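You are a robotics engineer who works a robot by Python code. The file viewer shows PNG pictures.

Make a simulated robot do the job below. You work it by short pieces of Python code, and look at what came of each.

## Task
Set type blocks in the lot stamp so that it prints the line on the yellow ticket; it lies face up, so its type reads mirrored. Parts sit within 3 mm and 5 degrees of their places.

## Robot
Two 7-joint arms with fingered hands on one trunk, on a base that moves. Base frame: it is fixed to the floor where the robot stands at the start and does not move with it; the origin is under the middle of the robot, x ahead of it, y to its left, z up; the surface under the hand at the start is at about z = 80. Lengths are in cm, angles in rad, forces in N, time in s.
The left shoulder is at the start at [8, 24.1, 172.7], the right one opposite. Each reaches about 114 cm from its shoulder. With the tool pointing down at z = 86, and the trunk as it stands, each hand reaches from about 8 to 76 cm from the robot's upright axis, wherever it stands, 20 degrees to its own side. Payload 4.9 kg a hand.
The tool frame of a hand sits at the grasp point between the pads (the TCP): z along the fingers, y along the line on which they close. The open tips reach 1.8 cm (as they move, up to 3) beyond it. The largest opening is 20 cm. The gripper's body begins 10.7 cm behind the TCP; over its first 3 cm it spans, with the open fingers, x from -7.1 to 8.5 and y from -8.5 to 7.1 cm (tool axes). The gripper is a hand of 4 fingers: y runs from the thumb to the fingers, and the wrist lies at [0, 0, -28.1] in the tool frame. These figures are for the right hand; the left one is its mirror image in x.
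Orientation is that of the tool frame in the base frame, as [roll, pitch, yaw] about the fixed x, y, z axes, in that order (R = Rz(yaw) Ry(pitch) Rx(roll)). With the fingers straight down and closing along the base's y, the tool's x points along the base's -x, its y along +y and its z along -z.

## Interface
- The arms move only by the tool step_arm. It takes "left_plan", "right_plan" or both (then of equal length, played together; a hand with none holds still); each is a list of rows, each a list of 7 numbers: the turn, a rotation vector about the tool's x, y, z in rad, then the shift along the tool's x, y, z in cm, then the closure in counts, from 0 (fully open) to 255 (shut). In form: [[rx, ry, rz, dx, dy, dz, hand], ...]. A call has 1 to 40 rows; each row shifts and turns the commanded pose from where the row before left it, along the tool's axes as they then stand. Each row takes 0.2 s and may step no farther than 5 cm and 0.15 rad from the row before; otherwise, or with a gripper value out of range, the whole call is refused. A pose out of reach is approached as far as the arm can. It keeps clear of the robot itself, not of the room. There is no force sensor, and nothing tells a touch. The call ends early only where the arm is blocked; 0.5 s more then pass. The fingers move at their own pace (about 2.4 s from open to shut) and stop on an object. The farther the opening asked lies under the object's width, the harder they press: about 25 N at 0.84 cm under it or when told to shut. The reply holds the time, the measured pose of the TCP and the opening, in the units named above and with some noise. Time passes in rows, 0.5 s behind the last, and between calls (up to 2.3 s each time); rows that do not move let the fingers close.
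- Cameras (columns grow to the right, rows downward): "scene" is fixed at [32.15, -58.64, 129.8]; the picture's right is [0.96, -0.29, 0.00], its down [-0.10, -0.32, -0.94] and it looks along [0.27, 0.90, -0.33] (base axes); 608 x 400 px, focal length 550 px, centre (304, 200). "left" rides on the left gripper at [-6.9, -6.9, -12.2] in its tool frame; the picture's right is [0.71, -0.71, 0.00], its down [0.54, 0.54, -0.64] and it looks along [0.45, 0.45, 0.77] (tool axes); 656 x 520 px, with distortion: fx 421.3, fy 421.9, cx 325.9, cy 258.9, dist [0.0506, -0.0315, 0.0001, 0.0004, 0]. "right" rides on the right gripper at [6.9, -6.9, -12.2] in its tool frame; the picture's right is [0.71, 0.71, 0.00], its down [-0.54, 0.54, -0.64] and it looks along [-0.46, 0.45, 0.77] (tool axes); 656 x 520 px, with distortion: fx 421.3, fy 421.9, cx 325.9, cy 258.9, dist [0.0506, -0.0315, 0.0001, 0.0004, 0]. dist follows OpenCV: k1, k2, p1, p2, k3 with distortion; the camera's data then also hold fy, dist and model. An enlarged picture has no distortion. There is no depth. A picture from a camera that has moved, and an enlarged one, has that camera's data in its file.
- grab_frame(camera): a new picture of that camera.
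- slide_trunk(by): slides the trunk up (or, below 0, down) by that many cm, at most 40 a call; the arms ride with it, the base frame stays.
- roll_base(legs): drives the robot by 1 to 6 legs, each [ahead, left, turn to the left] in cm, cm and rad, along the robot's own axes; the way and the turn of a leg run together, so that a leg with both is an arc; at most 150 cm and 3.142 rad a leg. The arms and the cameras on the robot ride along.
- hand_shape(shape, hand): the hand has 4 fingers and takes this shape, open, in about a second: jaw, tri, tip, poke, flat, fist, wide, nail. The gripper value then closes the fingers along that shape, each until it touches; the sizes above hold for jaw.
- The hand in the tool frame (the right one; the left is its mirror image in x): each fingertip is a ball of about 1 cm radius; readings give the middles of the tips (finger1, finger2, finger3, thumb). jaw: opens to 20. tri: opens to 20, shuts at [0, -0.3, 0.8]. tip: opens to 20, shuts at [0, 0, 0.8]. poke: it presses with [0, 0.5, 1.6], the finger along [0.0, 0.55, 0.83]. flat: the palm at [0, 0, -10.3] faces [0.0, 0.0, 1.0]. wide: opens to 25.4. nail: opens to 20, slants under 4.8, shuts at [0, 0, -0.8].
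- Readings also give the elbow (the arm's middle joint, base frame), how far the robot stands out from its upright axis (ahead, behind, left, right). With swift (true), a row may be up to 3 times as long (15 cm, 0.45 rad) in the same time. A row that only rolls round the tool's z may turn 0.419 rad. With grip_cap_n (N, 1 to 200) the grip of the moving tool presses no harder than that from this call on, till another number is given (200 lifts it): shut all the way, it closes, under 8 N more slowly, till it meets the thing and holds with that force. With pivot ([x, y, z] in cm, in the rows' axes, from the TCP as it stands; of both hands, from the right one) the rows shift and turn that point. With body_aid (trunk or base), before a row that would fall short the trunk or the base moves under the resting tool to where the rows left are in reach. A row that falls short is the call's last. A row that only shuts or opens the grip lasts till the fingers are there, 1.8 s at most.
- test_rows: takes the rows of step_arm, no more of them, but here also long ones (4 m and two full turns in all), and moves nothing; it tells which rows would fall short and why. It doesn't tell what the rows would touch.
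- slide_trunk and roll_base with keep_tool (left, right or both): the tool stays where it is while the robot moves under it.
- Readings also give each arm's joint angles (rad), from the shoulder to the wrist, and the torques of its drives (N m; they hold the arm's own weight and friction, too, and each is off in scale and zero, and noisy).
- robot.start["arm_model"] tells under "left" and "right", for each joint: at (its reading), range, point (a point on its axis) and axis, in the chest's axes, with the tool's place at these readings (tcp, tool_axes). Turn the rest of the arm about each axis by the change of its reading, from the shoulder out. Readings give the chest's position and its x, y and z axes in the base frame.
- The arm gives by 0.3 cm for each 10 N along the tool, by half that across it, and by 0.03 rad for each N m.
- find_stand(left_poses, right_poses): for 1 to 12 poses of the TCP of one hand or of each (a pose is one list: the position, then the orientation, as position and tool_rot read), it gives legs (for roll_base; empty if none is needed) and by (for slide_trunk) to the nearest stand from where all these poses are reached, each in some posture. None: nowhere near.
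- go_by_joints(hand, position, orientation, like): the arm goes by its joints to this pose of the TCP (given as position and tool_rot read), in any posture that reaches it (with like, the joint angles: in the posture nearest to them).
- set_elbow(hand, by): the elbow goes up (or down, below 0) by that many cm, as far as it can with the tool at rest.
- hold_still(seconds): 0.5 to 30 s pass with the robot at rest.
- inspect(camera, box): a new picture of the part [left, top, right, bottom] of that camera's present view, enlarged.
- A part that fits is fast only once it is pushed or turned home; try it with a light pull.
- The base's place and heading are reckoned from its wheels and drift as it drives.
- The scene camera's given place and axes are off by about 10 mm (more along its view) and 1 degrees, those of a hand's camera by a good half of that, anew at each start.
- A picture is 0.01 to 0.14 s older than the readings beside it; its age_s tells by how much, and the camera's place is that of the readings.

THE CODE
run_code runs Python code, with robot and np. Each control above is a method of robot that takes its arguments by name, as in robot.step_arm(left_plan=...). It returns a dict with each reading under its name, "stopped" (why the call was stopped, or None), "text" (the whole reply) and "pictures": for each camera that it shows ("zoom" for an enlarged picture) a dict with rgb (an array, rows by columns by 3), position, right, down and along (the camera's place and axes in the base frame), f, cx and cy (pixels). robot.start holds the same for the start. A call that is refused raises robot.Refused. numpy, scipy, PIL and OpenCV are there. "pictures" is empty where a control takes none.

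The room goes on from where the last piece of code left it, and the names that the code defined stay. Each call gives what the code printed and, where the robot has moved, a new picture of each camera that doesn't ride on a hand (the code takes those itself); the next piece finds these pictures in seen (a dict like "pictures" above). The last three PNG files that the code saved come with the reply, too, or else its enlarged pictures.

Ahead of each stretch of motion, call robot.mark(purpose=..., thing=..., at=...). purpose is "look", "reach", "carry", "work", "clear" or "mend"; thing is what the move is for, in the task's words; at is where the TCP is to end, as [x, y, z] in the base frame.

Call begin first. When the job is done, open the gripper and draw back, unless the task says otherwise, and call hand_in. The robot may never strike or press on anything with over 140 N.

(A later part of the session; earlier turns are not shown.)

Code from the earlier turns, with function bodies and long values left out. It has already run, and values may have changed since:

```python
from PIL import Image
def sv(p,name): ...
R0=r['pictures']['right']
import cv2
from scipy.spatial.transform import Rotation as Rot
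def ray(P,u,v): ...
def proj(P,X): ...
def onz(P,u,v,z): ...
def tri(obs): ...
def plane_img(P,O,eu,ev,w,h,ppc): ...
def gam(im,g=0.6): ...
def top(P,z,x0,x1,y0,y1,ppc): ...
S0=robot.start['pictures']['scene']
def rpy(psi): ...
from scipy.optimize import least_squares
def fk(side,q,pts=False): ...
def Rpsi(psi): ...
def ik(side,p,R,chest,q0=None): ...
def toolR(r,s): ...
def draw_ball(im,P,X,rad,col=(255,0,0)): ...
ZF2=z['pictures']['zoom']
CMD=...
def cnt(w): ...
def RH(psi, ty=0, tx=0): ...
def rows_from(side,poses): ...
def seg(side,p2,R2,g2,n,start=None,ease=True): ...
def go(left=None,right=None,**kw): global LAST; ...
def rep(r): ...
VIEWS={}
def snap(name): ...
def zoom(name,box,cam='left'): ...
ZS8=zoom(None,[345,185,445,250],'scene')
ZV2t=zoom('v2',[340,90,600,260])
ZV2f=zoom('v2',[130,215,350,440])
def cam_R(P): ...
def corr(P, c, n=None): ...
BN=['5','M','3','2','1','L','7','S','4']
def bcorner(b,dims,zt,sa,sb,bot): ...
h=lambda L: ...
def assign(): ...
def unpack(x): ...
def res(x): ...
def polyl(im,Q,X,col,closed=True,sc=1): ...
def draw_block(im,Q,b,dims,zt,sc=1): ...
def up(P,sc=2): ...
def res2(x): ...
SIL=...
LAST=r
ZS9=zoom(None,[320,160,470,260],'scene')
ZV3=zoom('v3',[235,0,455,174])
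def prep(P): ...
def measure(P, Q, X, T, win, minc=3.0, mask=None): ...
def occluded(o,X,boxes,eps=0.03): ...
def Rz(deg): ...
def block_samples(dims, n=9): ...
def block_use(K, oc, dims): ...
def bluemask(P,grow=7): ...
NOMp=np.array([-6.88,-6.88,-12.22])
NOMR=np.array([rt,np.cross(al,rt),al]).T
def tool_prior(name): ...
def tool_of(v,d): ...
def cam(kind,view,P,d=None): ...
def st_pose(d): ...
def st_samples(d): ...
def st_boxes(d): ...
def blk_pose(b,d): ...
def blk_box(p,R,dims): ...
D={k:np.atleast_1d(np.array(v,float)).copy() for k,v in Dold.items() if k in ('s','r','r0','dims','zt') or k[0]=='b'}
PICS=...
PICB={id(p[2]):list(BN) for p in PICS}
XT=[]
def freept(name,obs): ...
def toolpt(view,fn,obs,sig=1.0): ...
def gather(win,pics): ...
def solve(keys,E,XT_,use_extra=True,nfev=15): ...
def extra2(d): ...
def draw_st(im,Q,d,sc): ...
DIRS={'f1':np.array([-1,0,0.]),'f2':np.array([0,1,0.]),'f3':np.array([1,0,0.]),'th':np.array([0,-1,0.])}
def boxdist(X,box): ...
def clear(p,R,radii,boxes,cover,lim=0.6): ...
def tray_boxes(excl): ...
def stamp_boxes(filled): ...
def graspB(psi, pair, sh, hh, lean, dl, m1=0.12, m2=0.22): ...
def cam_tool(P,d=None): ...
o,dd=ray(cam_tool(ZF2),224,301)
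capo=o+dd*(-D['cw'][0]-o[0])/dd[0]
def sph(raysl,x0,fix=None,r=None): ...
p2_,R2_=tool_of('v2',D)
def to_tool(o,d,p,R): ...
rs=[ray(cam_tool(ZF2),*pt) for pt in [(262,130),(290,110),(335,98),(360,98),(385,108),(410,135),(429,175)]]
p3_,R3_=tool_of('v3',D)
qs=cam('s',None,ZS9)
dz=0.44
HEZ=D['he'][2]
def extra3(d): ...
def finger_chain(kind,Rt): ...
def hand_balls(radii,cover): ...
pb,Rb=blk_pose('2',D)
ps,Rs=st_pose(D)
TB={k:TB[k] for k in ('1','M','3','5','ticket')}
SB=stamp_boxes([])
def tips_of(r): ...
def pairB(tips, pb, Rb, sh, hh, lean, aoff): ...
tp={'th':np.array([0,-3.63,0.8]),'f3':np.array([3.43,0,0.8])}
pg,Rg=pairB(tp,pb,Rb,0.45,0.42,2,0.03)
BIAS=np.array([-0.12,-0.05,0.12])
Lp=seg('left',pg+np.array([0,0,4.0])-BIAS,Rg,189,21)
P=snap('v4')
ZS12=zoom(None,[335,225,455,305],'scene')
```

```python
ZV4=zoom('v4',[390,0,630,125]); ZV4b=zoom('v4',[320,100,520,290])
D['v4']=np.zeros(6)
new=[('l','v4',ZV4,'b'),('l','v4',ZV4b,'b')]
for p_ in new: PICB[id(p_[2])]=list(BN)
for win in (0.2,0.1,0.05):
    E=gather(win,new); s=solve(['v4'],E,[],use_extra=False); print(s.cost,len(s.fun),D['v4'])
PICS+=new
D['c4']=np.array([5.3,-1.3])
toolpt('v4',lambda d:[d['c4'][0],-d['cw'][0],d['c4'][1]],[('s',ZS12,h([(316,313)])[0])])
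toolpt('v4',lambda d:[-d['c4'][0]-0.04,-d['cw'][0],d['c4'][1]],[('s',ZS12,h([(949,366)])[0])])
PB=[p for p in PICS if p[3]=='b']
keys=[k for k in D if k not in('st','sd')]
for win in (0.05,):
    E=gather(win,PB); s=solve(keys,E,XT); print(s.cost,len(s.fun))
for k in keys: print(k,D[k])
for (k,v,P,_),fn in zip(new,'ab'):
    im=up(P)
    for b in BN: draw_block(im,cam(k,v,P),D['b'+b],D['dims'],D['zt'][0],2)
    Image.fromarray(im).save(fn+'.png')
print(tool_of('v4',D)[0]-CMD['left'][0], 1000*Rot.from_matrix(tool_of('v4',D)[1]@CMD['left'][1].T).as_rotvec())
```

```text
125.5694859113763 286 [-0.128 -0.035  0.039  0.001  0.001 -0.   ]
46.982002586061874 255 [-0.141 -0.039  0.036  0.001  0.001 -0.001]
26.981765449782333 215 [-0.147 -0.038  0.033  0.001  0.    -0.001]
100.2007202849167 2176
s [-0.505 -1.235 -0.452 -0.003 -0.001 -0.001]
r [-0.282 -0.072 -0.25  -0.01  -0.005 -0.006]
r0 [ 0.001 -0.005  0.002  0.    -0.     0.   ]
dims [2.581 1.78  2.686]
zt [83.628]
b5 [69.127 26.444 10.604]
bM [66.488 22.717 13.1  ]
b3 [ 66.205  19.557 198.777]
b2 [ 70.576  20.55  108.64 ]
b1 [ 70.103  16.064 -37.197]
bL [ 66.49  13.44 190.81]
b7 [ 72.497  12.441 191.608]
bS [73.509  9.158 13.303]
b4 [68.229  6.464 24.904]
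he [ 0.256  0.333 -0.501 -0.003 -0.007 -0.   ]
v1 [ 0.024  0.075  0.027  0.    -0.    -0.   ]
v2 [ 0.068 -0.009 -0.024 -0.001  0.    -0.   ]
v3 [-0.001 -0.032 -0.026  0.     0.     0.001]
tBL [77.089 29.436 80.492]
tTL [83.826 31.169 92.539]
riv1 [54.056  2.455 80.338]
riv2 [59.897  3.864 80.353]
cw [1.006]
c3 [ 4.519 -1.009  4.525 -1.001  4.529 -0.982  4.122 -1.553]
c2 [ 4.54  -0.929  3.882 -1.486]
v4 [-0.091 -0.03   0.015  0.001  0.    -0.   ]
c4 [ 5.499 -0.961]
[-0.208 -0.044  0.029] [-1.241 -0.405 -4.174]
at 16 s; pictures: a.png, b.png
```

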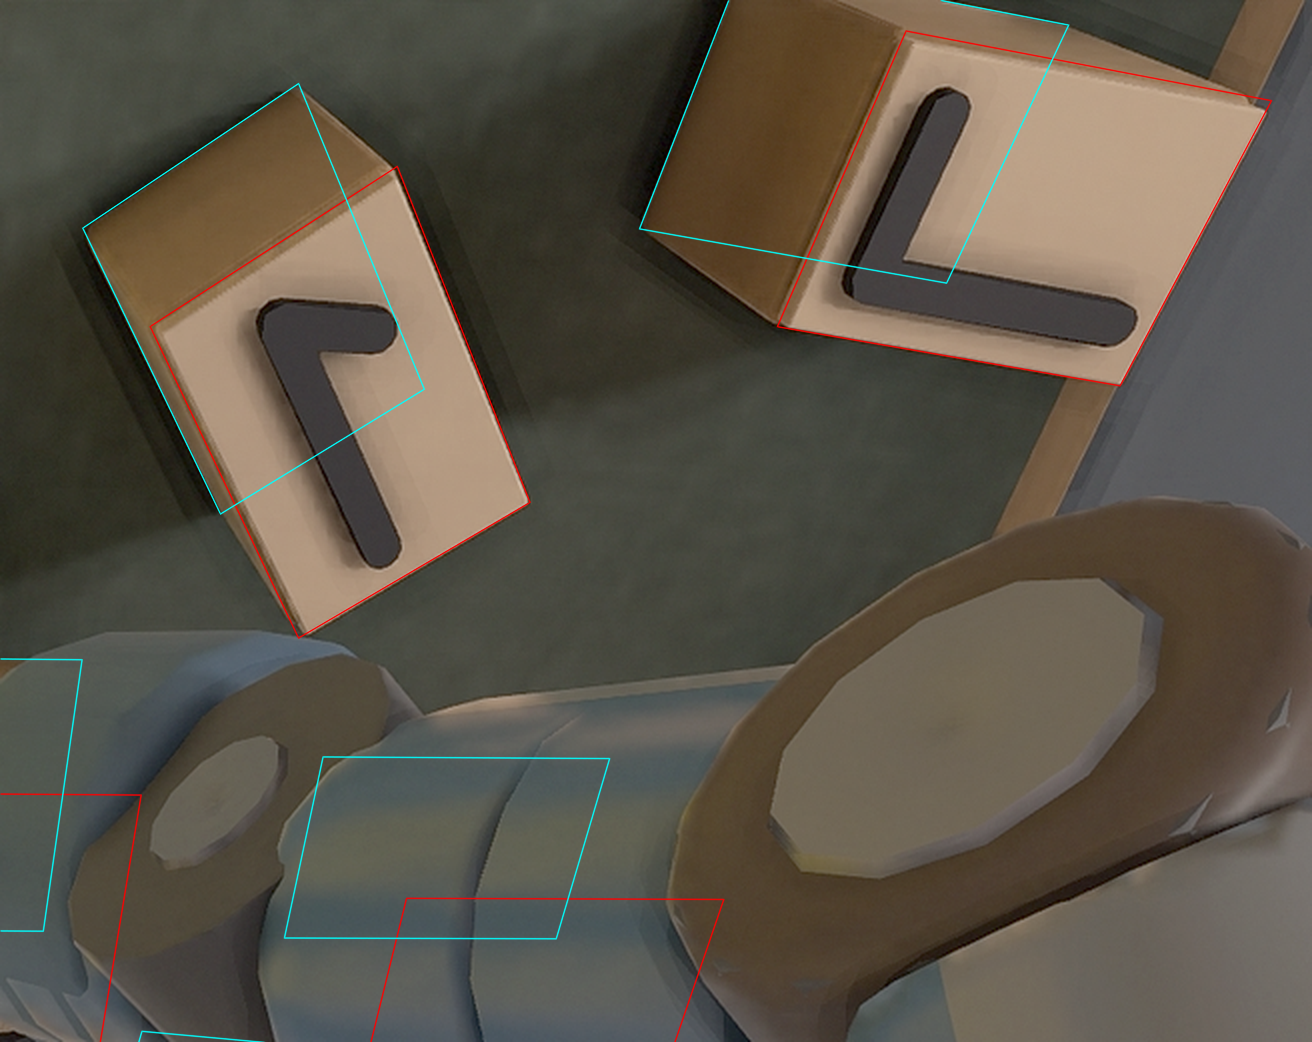

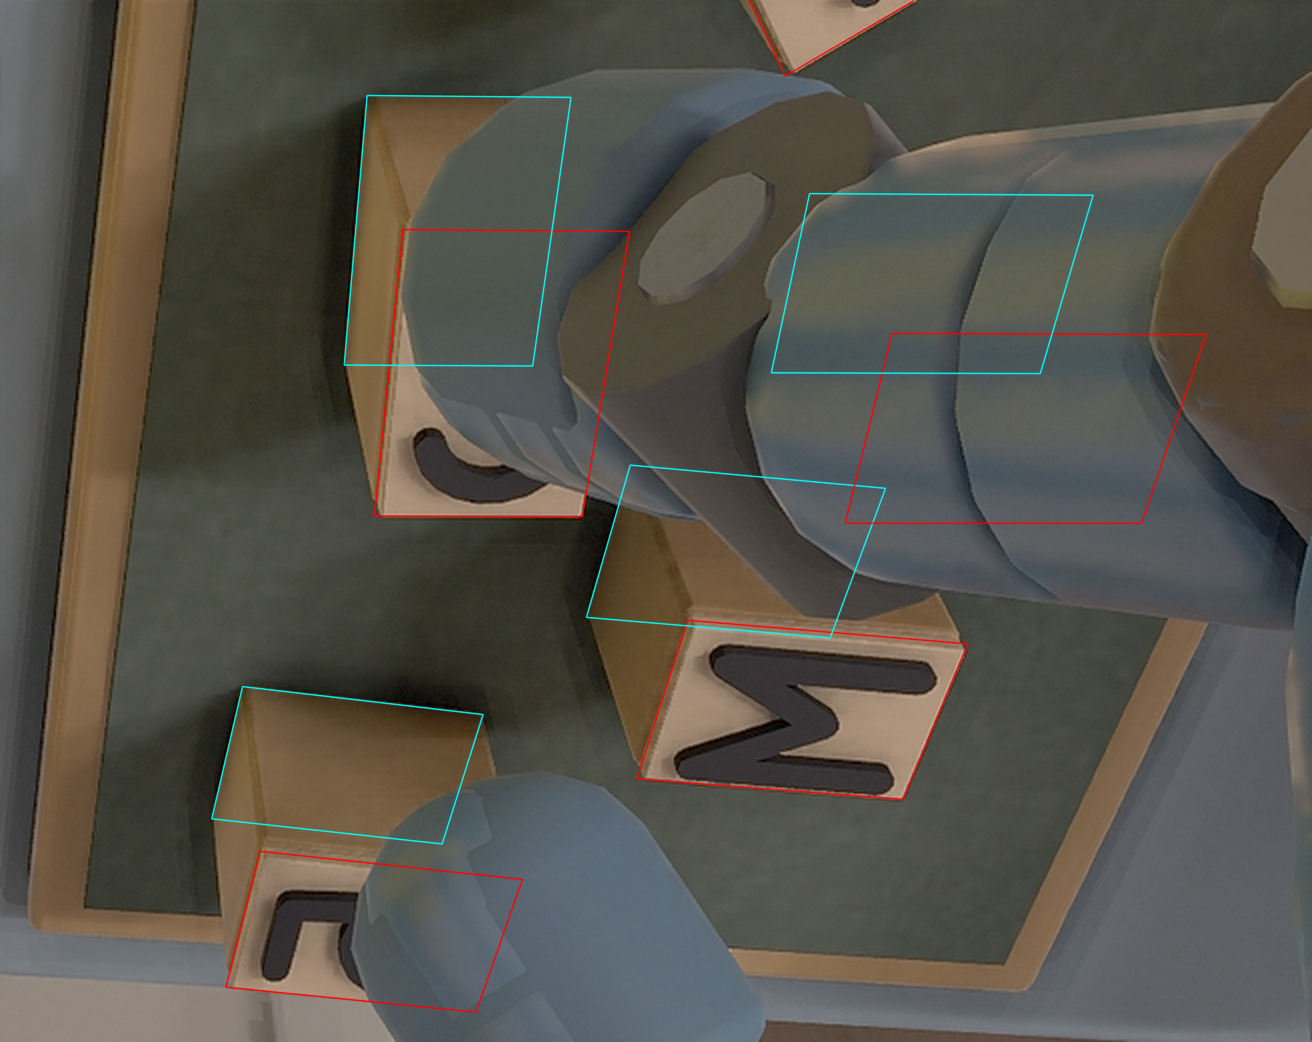

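```python
def cmd_for(view,pT,RT):
    # commanded pose that brings the true tool to (pT,RT), by the offset seen in that view
    p,R=tool_of(view,D); pc,Rc=VIEWS[view]['cmd']
    return pc+(pT-p), (RT@R.T)@Rc
pb,Rb=blk_pose('2',D); pb=pb+np.array([0,0,0.04])
tp={'th':np.array([-0.05,-3.26,0.82]),'f3':np.array([3.23,0.01,0.78])}
pg,Rg=pairB(tp,pb,Rb,0.35,0.48,1.5,0.0)
TB=tray_boxes([]); print(clear(pg,Rg,{k:3.52 for k in DIRS},TB,False),clear(pg,Rg,{k:3.52 for k in DIRS},TB,True))
pc,Rc=cmd_for('v4',pg,Rg); print(pc-CMD['left'][0])
mid=pc+np.array([0,0,2.2])
Lp=seg('left',mid,Rc,189,2,ease=False); Lp+=seg('left',pc,Rc,189,4,start=Lp[-1])
r=go(left=Lp)
P=snap('v5'); 
ZV5=zoom('v5',[320,110,520,300]); Image.fromarray(up(ZV5)).save('a.png')
ZS13=zoom(None,[345,250,445,316],'scene'); Image.fromarray(up(ZS13)).save('b.png')
```

```text
{'f3-M': 0.51, 'f3-2': 0.21, 'th-2': 0.16, 'th-1': 0.34} {'f3-M': 0.02, 'f3-2': 0.23, 'th-2': 0.17, 'th-1': -0.2}
[-0.13  -0.246 -3.988]
t 17.8 stopped None pos [73.13, 21.38, 84.03] err [-0.152 -0.079  0.13 ] roterr(mrad) [1.203 0.14  1.957] w 5.06
 tips [[-3.55, 0.05, 0.82], [-0.04, 3.5, 0.81], [3.51, 0.01, 0.76], [-0.05, -3.54, 0.83]]  q [-0.157, 0.506, 0.227, 0.927, -0.105, -1.443, 1.093]  tau [-1.05, 28.04, -1.61, 13.21, 0.12, 0.0, 0.19] chest [0.81, -0.09, 159.77]
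cam in tool [ -6.978  -6.787 -12.251] [0.4566, 0.4548, 0.7645]
at 18 s; pictures: scene, a.png, b.png
```

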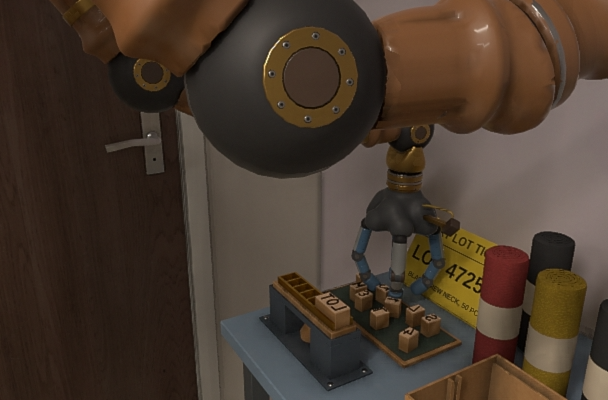

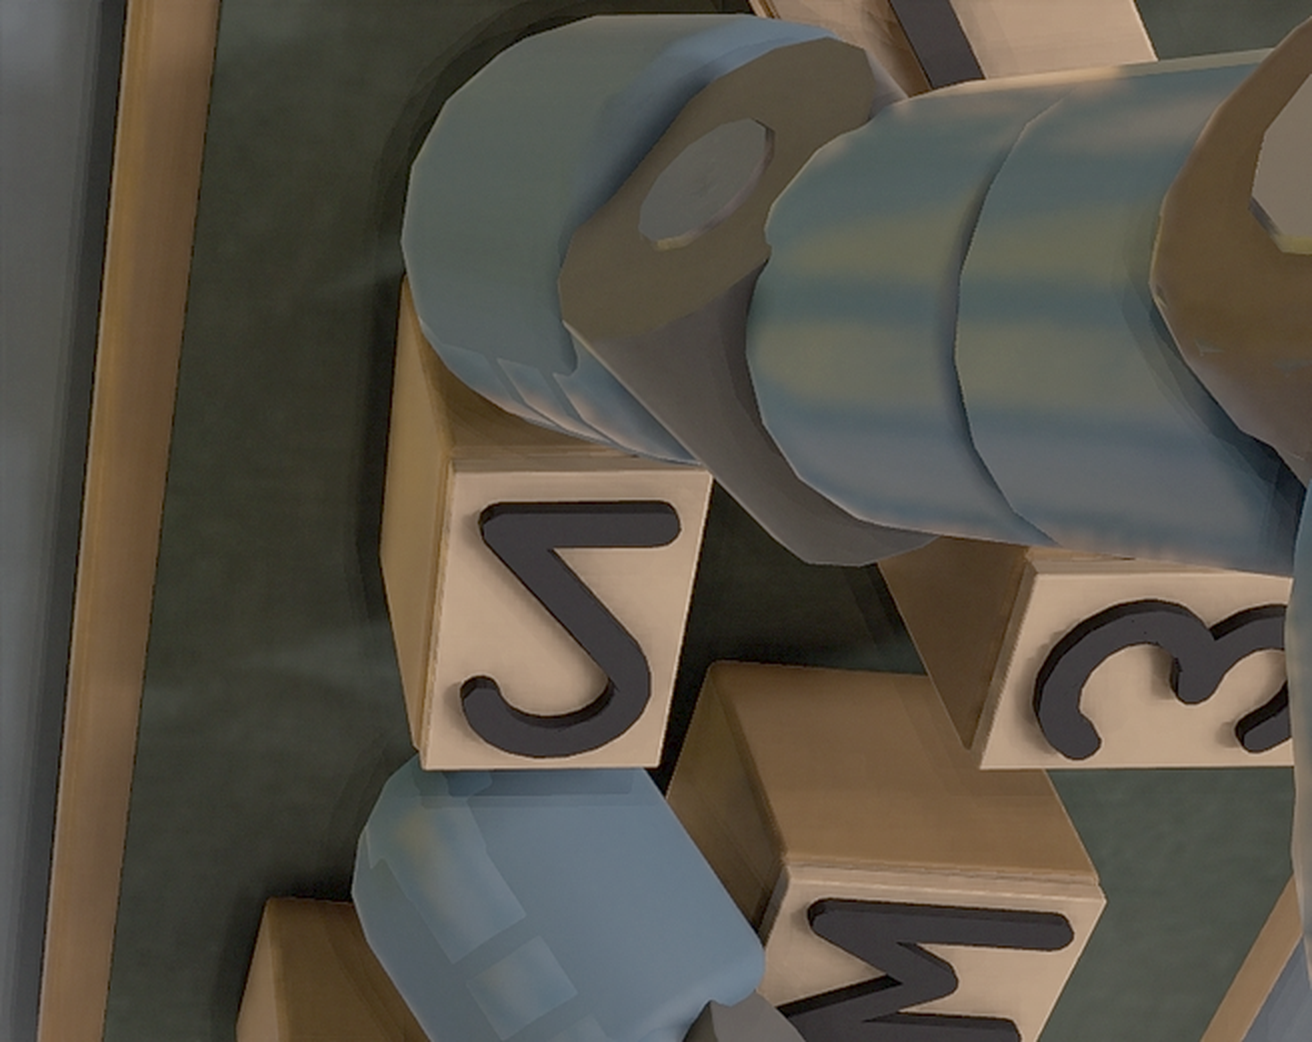

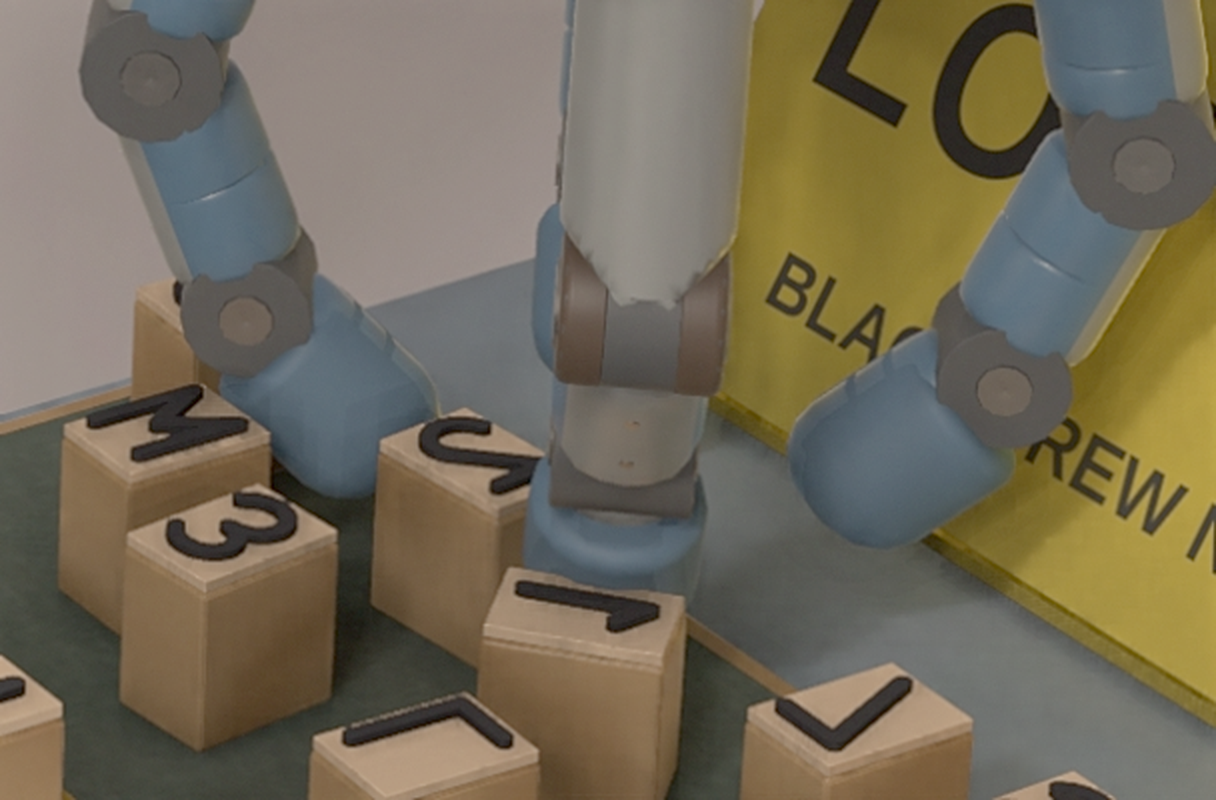

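```python
D['ins']=np.array([0.05])
def block_samples(dims,n=9,ins=None):
    ins=INS[0] if ins is None else ins
    A,B,H=dims[0]/2,dims[1]/2,dims[2]; X=[];T=[];K=[]
    for z,k,i in ((0,'top',ins),(-H,'bot',0.015)):
        for s in (1,-1):
            for t in np.linspace(-0.8,0.8,n):
                X.append([t*A,s*(B-i),z]);T.append([1,0,0]);K.append((k,0,s))
            for t in np.linspace(-0.75,0.75,n-2):
                X.append([s*(A-i),t*B,z]);T.append([0,1,0]);K.append((k,s,0))
    for sa in (1,-1):
        for sb in (1,-1):
            for t in np.linspace(0.15,0.9,n-2):
                X.append([sa*(A-0.02),sb*(B-0.02),-t*H]);T.append([0,0,1]);K.append(('ver',sa,sb))
    return np.array(X,float),np.array(T,float),K
del D['ins']
D['v5']=np.zeros(6); new=[('l','v5',ZV5,'b')]; PICB[id(ZV5)]=list(BN)
INS=[0.0]
for win in (0.2,0.1,0.05):
    E=gather(win,new); s=solve(['v5'],E,[],use_extra=False)
print(s.cost,len(s.fun),D['v5'])
PICS+=new; PB=[p for p in PICS if p[3]=='b']
Dsave={k:v.copy() for k,v in D.items()}
XT=[x for x in XT if x[2] is not ZV3]
for ins in (0.02,0.04):
    INS[0]=ins
    keys=[k for k in D if k not in('st','sd')]
    for win in (0.04,0.03):
        E=gather(win,PB); s=solve(keys,E,XT,nfev=8)
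    print(ins,s.cost,len(s.fun),D['dims'],D['zt'],D['he'])
p,R=tool_of('v5',D); pb,Rb=blk_pose('2',D)
for k,t in tips_of(LAST).items(): print(k,Rb.T@(p+R@t-pb))
im=up(ZV5)
def draw_b6(im,Q,p,R,sc=2):
    A,B,H=D['dims'][0]/2,D['dims'][1]/2,D['dims'][2]; i=INS[0]; cs=[(1,1),(1,-1),(-1,-1),(-1,1)]
    polyl(im,Q,[p+R@np.array([a*(A-i),b*(B-i),0]) for a,b in cs],(255,0,0),True,sc)
    polyl(im,Q,[p+R@np.array([a*A,b*B,-H]) for a,b in cs],(0,255,255),True,sc)
for b in BN: draw_b6(im,cam('l','v5',ZV5),*blk_pose(b,D))
Image.fromarray(im).save('a.png')
```

```text
9.39841888918044 112 [-0.049  0.008 -0.08   0.     0.     0.   ]
0.02 62.220626232467936 2388 [2.585 1.785 2.721] [83.763] [ 0.234  0.332 -0.501 -0.006 -0.006 -0.   ]
0.04 66.14025050217256 2420 [2.593 1.795 2.734] [83.797] [ 0.219  0.31  -0.501 -0.008 -0.007  0.   ]
f1 [-2.462 -5.245 -0.663]
f2 [ 2.459 -5.168 -0.633]
f3 [ 2.465 -0.193 -0.455]
th [-2.562 -0.234 -0.545]
at 18 s; pictures: a.png
```

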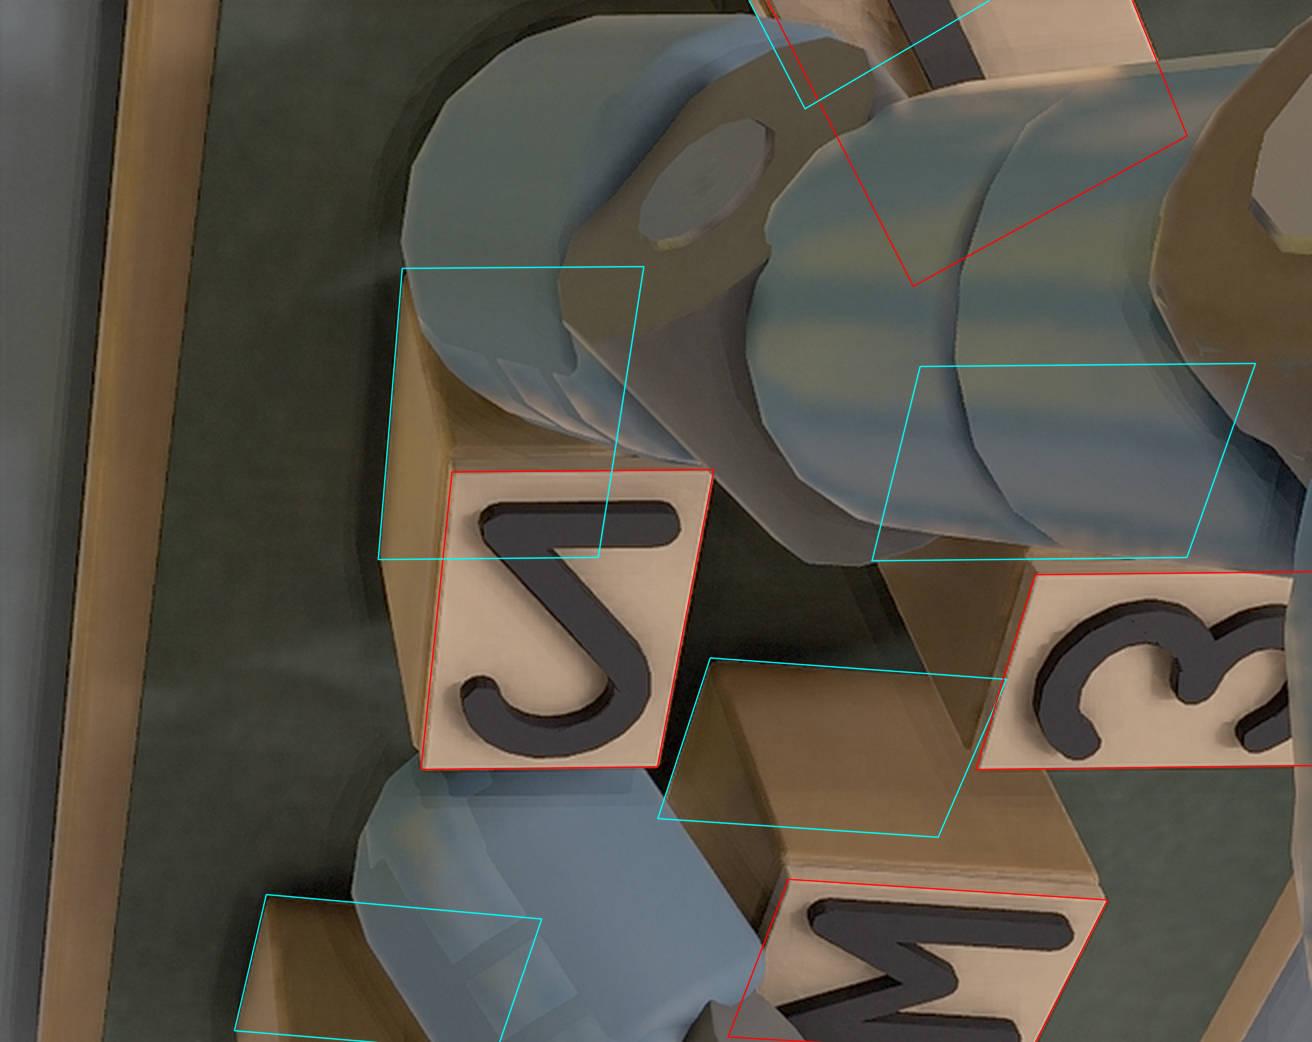

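```python
INS[0]=0.03; D['dims']=np.array([2.59,1.79,2.73])
p0,R0c,g0=CMD['left']
Lp=[(p0,R0c,203)]*3
r=go(left=Lp,grip_cap_n=10)
P=snap('v6'); ZV6=zoom('v6',[320,110,520,300]); Image.fromarray(up(ZV6)).save('a.png')
ZS14=zoom(None,[345,250,445,316],'scene'); Image.fromarray(up(ZS14)).save('b.png')
```

```text
t 19.3 stopped None pos [73.12, 21.38, 84.04] err [-0.162 -0.079  0.14 ] roterr(mrad) [ 0.321 -1.655  1.958] w 4.13
 tips [[-2.23, 0.0, 0.48], [-0.03, 2.19, 0.39], [2.8, 0.18, 0.67], [-0.03, -2.87, 0.64]]  q [-0.159, 0.504, 0.227, 0.929, -0.105, -1.443, 1.093]  tau [-0.8, 28.35, -1.94, 13.05, 0.11, -0.02, 0.12] chest [0.81, -0.09, 159.77]
cam in tool [ -6.997  -6.801 -12.247] [0.4571, 0.4554, 0.7639]
at 19 s; pictures: scene, a.png, b.png
```

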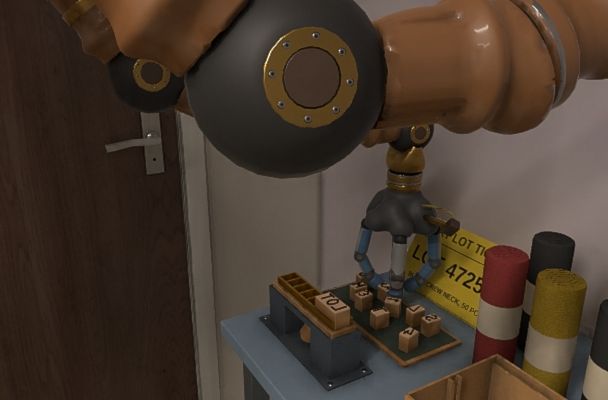

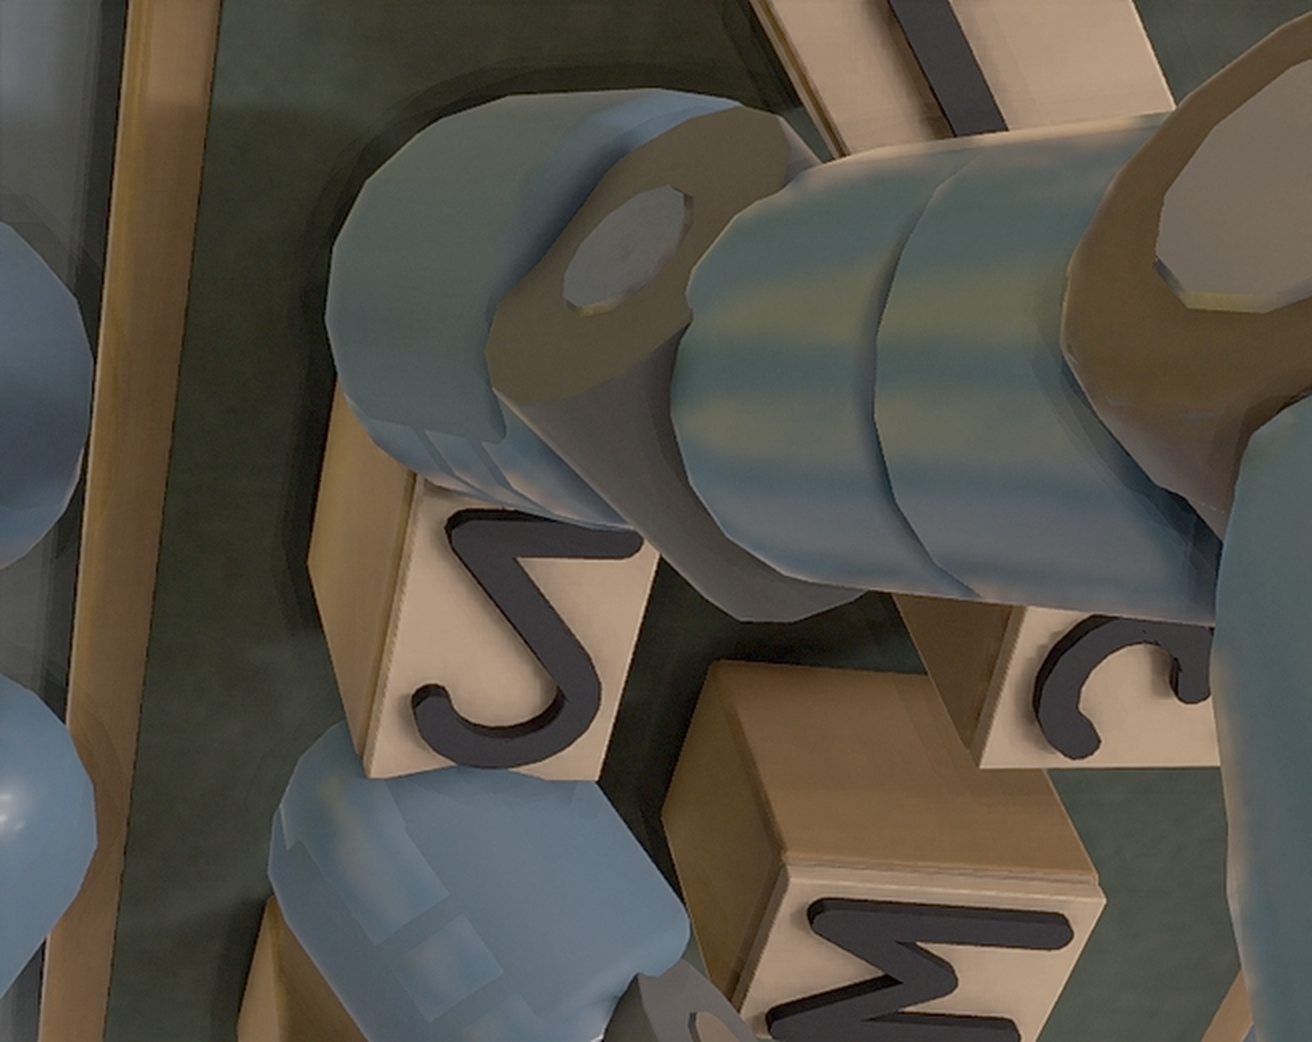

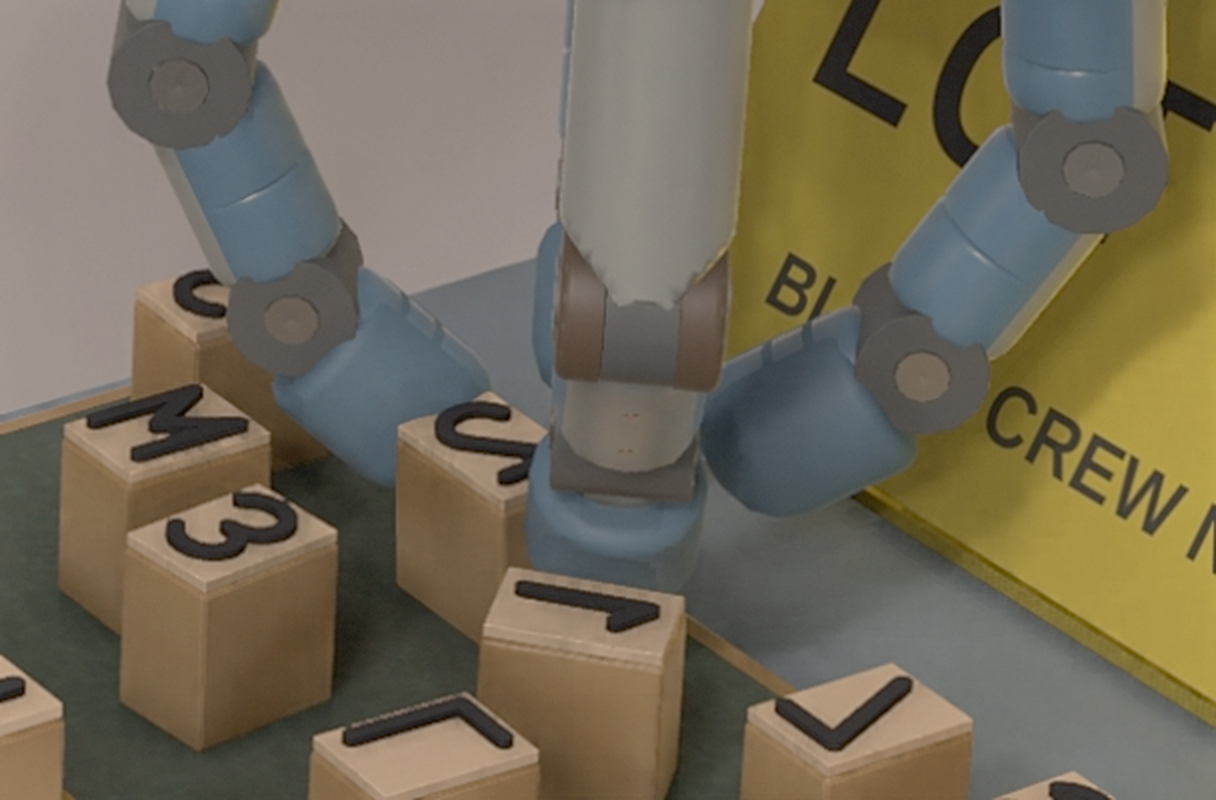

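```python
robot.mark(purpose='carry',thing='type block 2',at=[54.7,12.6,91])
p0,R0c,g0=CMD['left']
Lp=seg('left',p0+np.array([0,0,4.5]),R0c,203,5)
r=go(left=Lp)
P=snap('v7'); ZV7=zoom('v7',[340,160,470,270]); Image.fromarray(up(ZV7)).save('a.png')
ZS15=zoom(None,[345,235,437,295],'scene'); Image.fromarray(up(ZS15)).save('b.png')
```

```text
t 20.8 stopped None pos [73.14, 21.48, 88.46] err [-0.142  0.021  0.06 ] roterr(mrad) [ 0.321 -1.655  1.958] w 3.98
 tips [[-2.13, 0.03, 0.38], [-0.03, 2.19, 0.39], [2.65, 0.34, 0.7], [0.0, -2.71, 0.73]]  q [-0.171, 0.48, 0.227, 1.077, -0.099, -1.566, 1.089]  tau [-1.02, 27.22, -2.5, 12.9, 0.17, -0.06, 0.24] chest [0.8, -0.09, 159.77]
cam in tool [ -6.901  -6.825 -12.125] [0.4565, 0.4552, 0.7644]
at 21 s; pictures: scene, a.png, b.png
```

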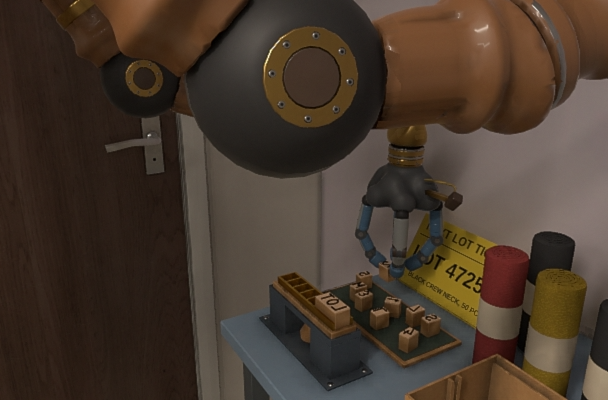

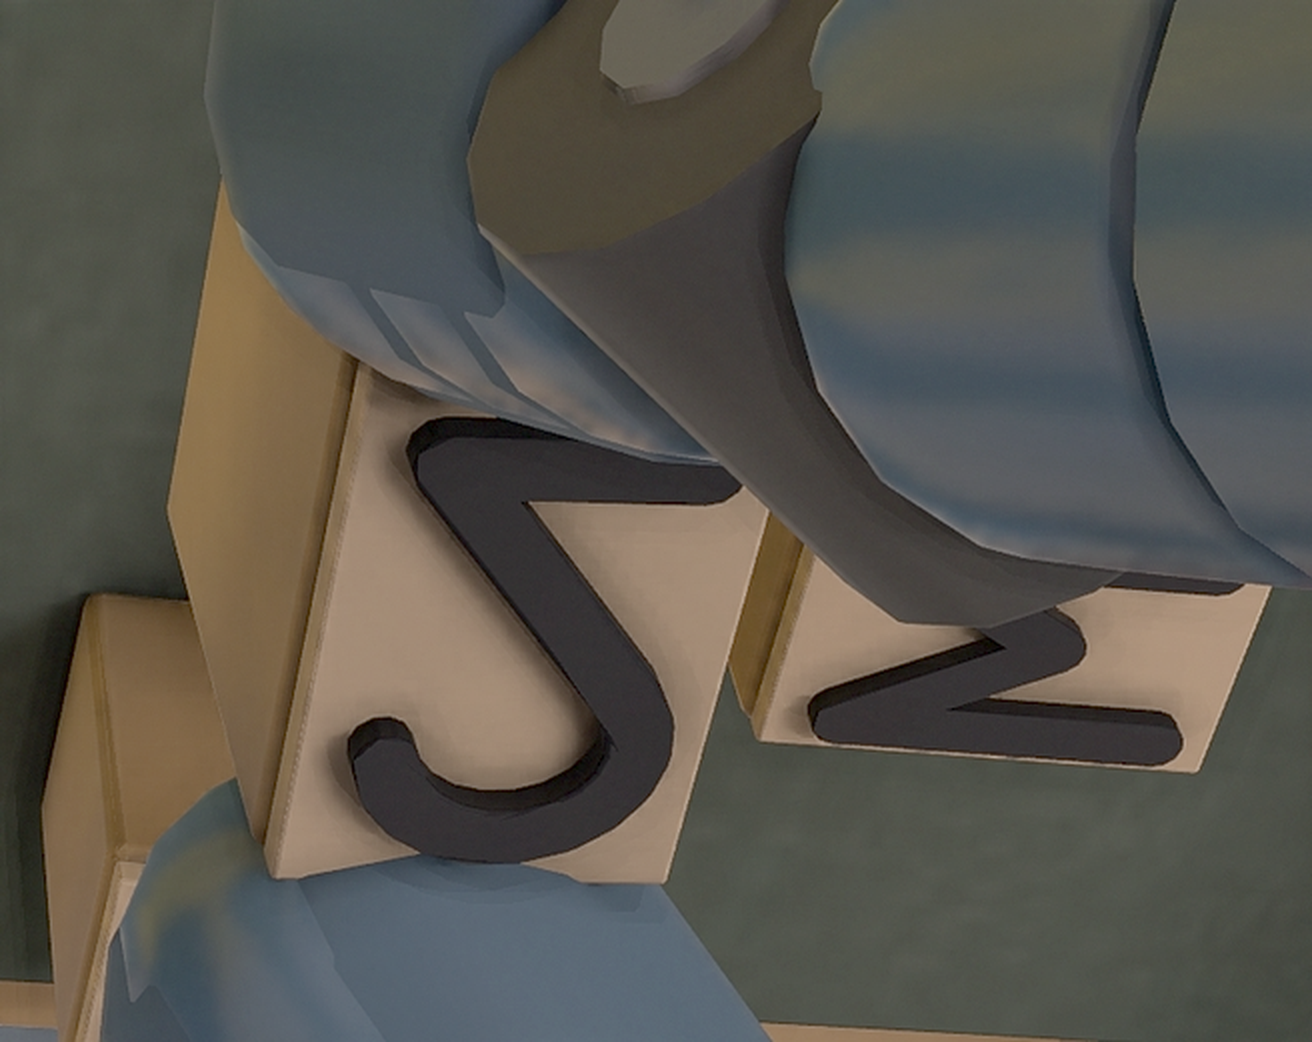

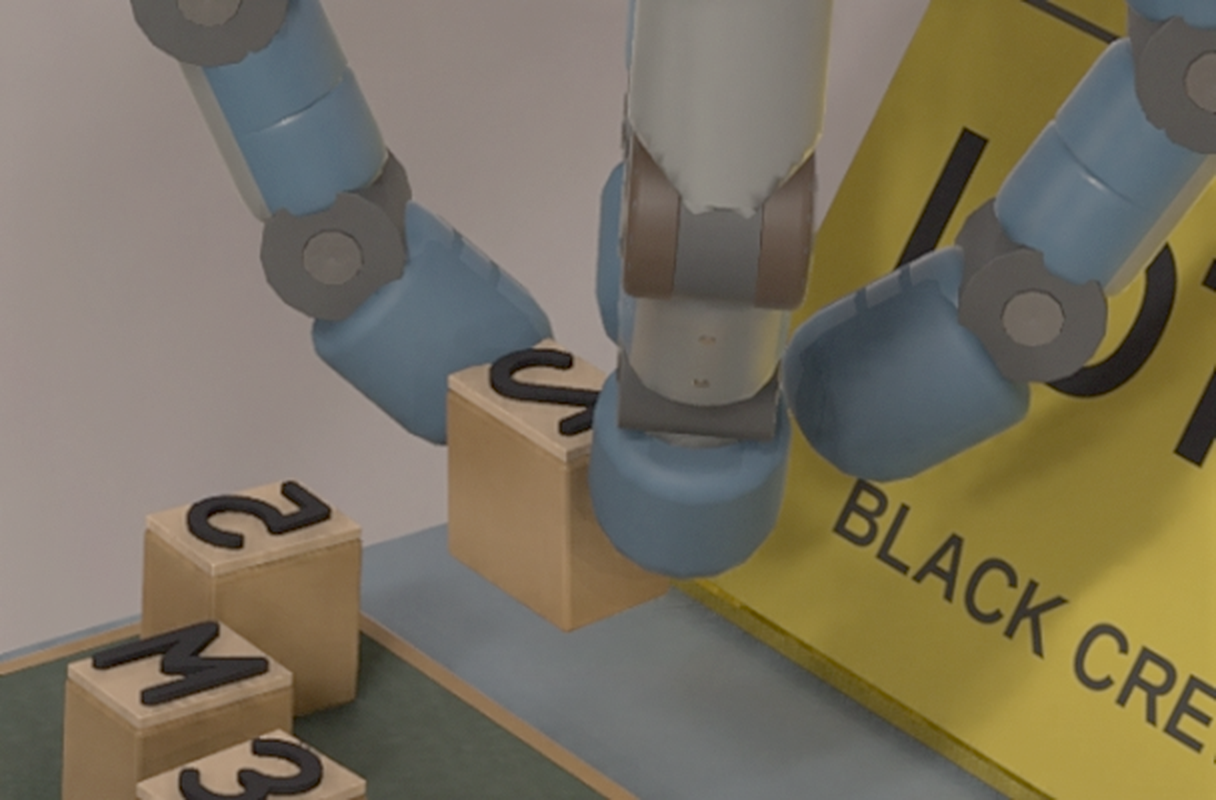

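```python
def finger_mask(P,Q,p,R,tips,grow=0.12):
    m=np.zeros(P['rgb'].shape[:2],np.uint8); o=Q['position']
    return m>0
def finger_occl(o,X,p,R,tips,grow=0.08):
    occ=np.zeros(len(X),bool); d=X-o; L=np.linalg.norm(d,axis=1); d=d/L[:,None]
    for n,t in tips.items():
        Rt=float(t@DIRS[n]); ref=DIRS[n]*Rt+np.array([0,0,0.8]); shift=(t-ref) if Rt<14 else 0
        balls=hand_balls({n:Rt},True)[n]
        if Rt<14:
            tip,dj,mj,root,al=finger_chain('t' if n=='th' else 'f',Rt); lat=np.cross(DIRS[n],[0,0,1.])
            for q,rr in ((dj,1.0),(mj,1.3)):
                for s_ in (-0.6,0.6): balls.append((DIRS[n]*q[0]+np.array([0,0,q[1]])+lat*s_,rr))
        for c,r_ in balls:
            c=p+R@(c+shift*np.clip((c[2]+4)/4.5,0,1)); w=c-o; tt=d@w; d2=w@w-tt*tt; rr=(r_+grow)**2
            occ|=(d2<rr)&(tt-np.sqrt(np.maximum(rr-d2,0))<L+0.25)
    return occ
def fit_held(view,x0,scene_pics,hand_pics,wins=(0.2,0.1,0.06,0.04),other=None,verbose=True,sig0=(0.3,0.1)):
    # x: block in the tool frame (position, rotvec on top of R0)
    pT,RT=tool_of(view,D); tips=tips_of(VIEWS[view]['r']); p,R=x0
    X,T,K=block_samples(D['dims'],n=15)
    cams=[(P,cam('s',None,P)) for P in scene_pics]+[(P,cam('l',view,P)) for P in hand_pics]
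    for win in wins:
        pw,Rw=pT+RT@p,RT@R; E=[]
        for P,Q in cams:
            o=Q['position']; Xw=pw+X@Rw.T; w=block_use(K,Rw.T@(o-pw),D['dims'])
            px,n,ok=measure(P,Q,Xw,T@Rw.T,max(2,win*P['f']/np.linalg.norm(o-pw)))
            ok&=(w>0)&~occluded(o,Xw,[blk_box(pw,Rw,D['dims'])],0.07)&~finger_occl(o,Xw,pT,RT,tips)
            if other: ok&=~occluded(o,Xw,other,-0.03)
            E.append((Q,np.where(ok)[0],px[ok],n[ok],w[ok]))
        def f(x):
            Rn=Rot.from_rotvec(x[3:]).as_matrix()@R; pw=pT+RT@(p+x[:3]); Rw=RT@Rn
            r=np.concatenate([((proj(Q,pw+X[i]@Rw.T)-px)*n).sum(1)*w/1.5 for Q,i,px,n,w in E if len(i)])
            return np.r_[np.sign(r)*np.sqrt(np.log1p(r*r)+1e-12),x[:3]/sig0[0],x[3:]/sig0[1]]
        s=least_squares(f,np.zeros(6)); p=p+s.x[:3]; R=Rot.from_rotvec(s.x[3:]).as_matrix()@R
    sd=np.sqrt(np.diag(np.linalg.inv(s.jac.T@s.jac)))
    if verbose: print('held cost',round(s.cost,1),'n',[len(e[1]) for e in E],'sd',sd[:3],np.degrees(sd[3:]))
    return (p,R),E
def show_held(view,HB,pics,E=None,st=False):
    pT,RT=tool_of(view,D); ims=[]
    for j,(k,P) in enumerate(pics):
        im=up(P); Q=cam(k,view if k=='l' else None,P)
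        if st: draw_st(im,Q,D,2)
        if HB is not None: draw_b6(im,Q,pT+RT@HB[0],RT@HB[1])
        if E:
            for q in E[j][2]: cv2.circle(im,(int(q[0]*2+.5),int(q[1]*2+.5)),2,(0,255,0),-1)
        Image.fromarray(im).save('abc'[j]+'.png')
ZV7b=zoom('v7',[390,0,630,125])
D['v7']=np.zeros(6); new=[('l','v7',ZV7b,'b'),('l','v7',ZV7,'b')]
PICB[id(ZV7b)]=['1','L']; PICB[id(ZV7)]=['M','5']
for win in (0.15,0.08,0.04):
    E=gather(win,new); s=solve(['v7'],E,[],use_extra=False)
print(s.cost,len(s.fun),D['v7'])
# start from hand-picked corners
pT,RT=tool_of('v7',D); p5,R5=tool_of('v5',D)
A_,B_,H_=D['dims'][0]/2,D['dims'][1]/2,D['dims'][2]; i_=0.03
pts=[(cam('s',None,ZS15),[A_-i_,B_-i_,0],(447,377)),(cam('s',None,ZS15),[-A_+i_,B_-i_,0],(567,451)),(cam('s',None,ZS15),[-A_,B_,-H_],(569,632)),(cam('s',None,ZS15),[A_,B_,-H_],(449,553)),
     (cam('l','v7',ZV7),[A_-i_,-B_+i_,0],(275,879)),(cam('l','v7',ZV7),[A_-i_,B_-i_,0],(666,884)),(cam('l','v7',ZV7),[A_,-B_,-H_],(166,508))]
p_i,R_i=R5.T@(pb-p5),R5.T@Rb
def f(x):
    Rw=RT@Rot.from_rotvec(x[3:]).as_matrix()@R_i; pw=pT+RT@(p_i+x[:3])
    return np.concatenate([proj(Q,pw+Rw@np.array(X))[0]-np.array(h([pt])[0]) for Q,X,pt in pts])
s=least_squares(f,np.zeros(6)); print(s.x,s.fun)
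HB=(p_i+s.x[:3],Rot.from_rotvec(s.x[3:]).as_matrix()@R_i)
HB,E=fit_held('v7',HB,[ZS15],[ZV7],wins=(0.06,0.04))
def rep_held(view,HB):
    pT,RT=tool_of(view,D)
    print('in tool',HB[0],'world euler',Rot.from_matrix(RT@HB[1]).as_euler('xyz',degrees=True))
    for k,t in tips_of(VIEWS[view]['r']).items():
        if np.linalg.norm(t[:2])<8: print(' ',k,HB[1].T@(t-HB[0]))
rep_held('v7',HB); show_held('v7',HB,[('s',ZS15),('l',ZV7)],E)
```

```text
8.139431628064314 131 [ 0.06  -0.063  0.029 -0.     0.     0.   ]
[-0.187  0.354 -0.027 -0.054 -0.063  0.089] [-0.844 -1.036 -1.453 -1.452 -0.685 -0.569 -0.889 -0.092 -2.055  0.071
  1.99  -1.638 -0.62   0.099]
held cost 4.6 n [38, 41] sd [0.023 0.023 0.014] [0.624 0.611 0.41 ]
in tool [ 1.677 -1.561  0.291] world euler [ -4.156  -2.214 103.349]
  f1 [-1.191 -3.928 -0.427]
  f2 [ 1.809 -3.666 -0.528]
  f3 [ 2.069 -0.405 -0.531]
  th [-1.968 -0.527 -0.416]
at 21 s; pictures: a.png, b.png
```

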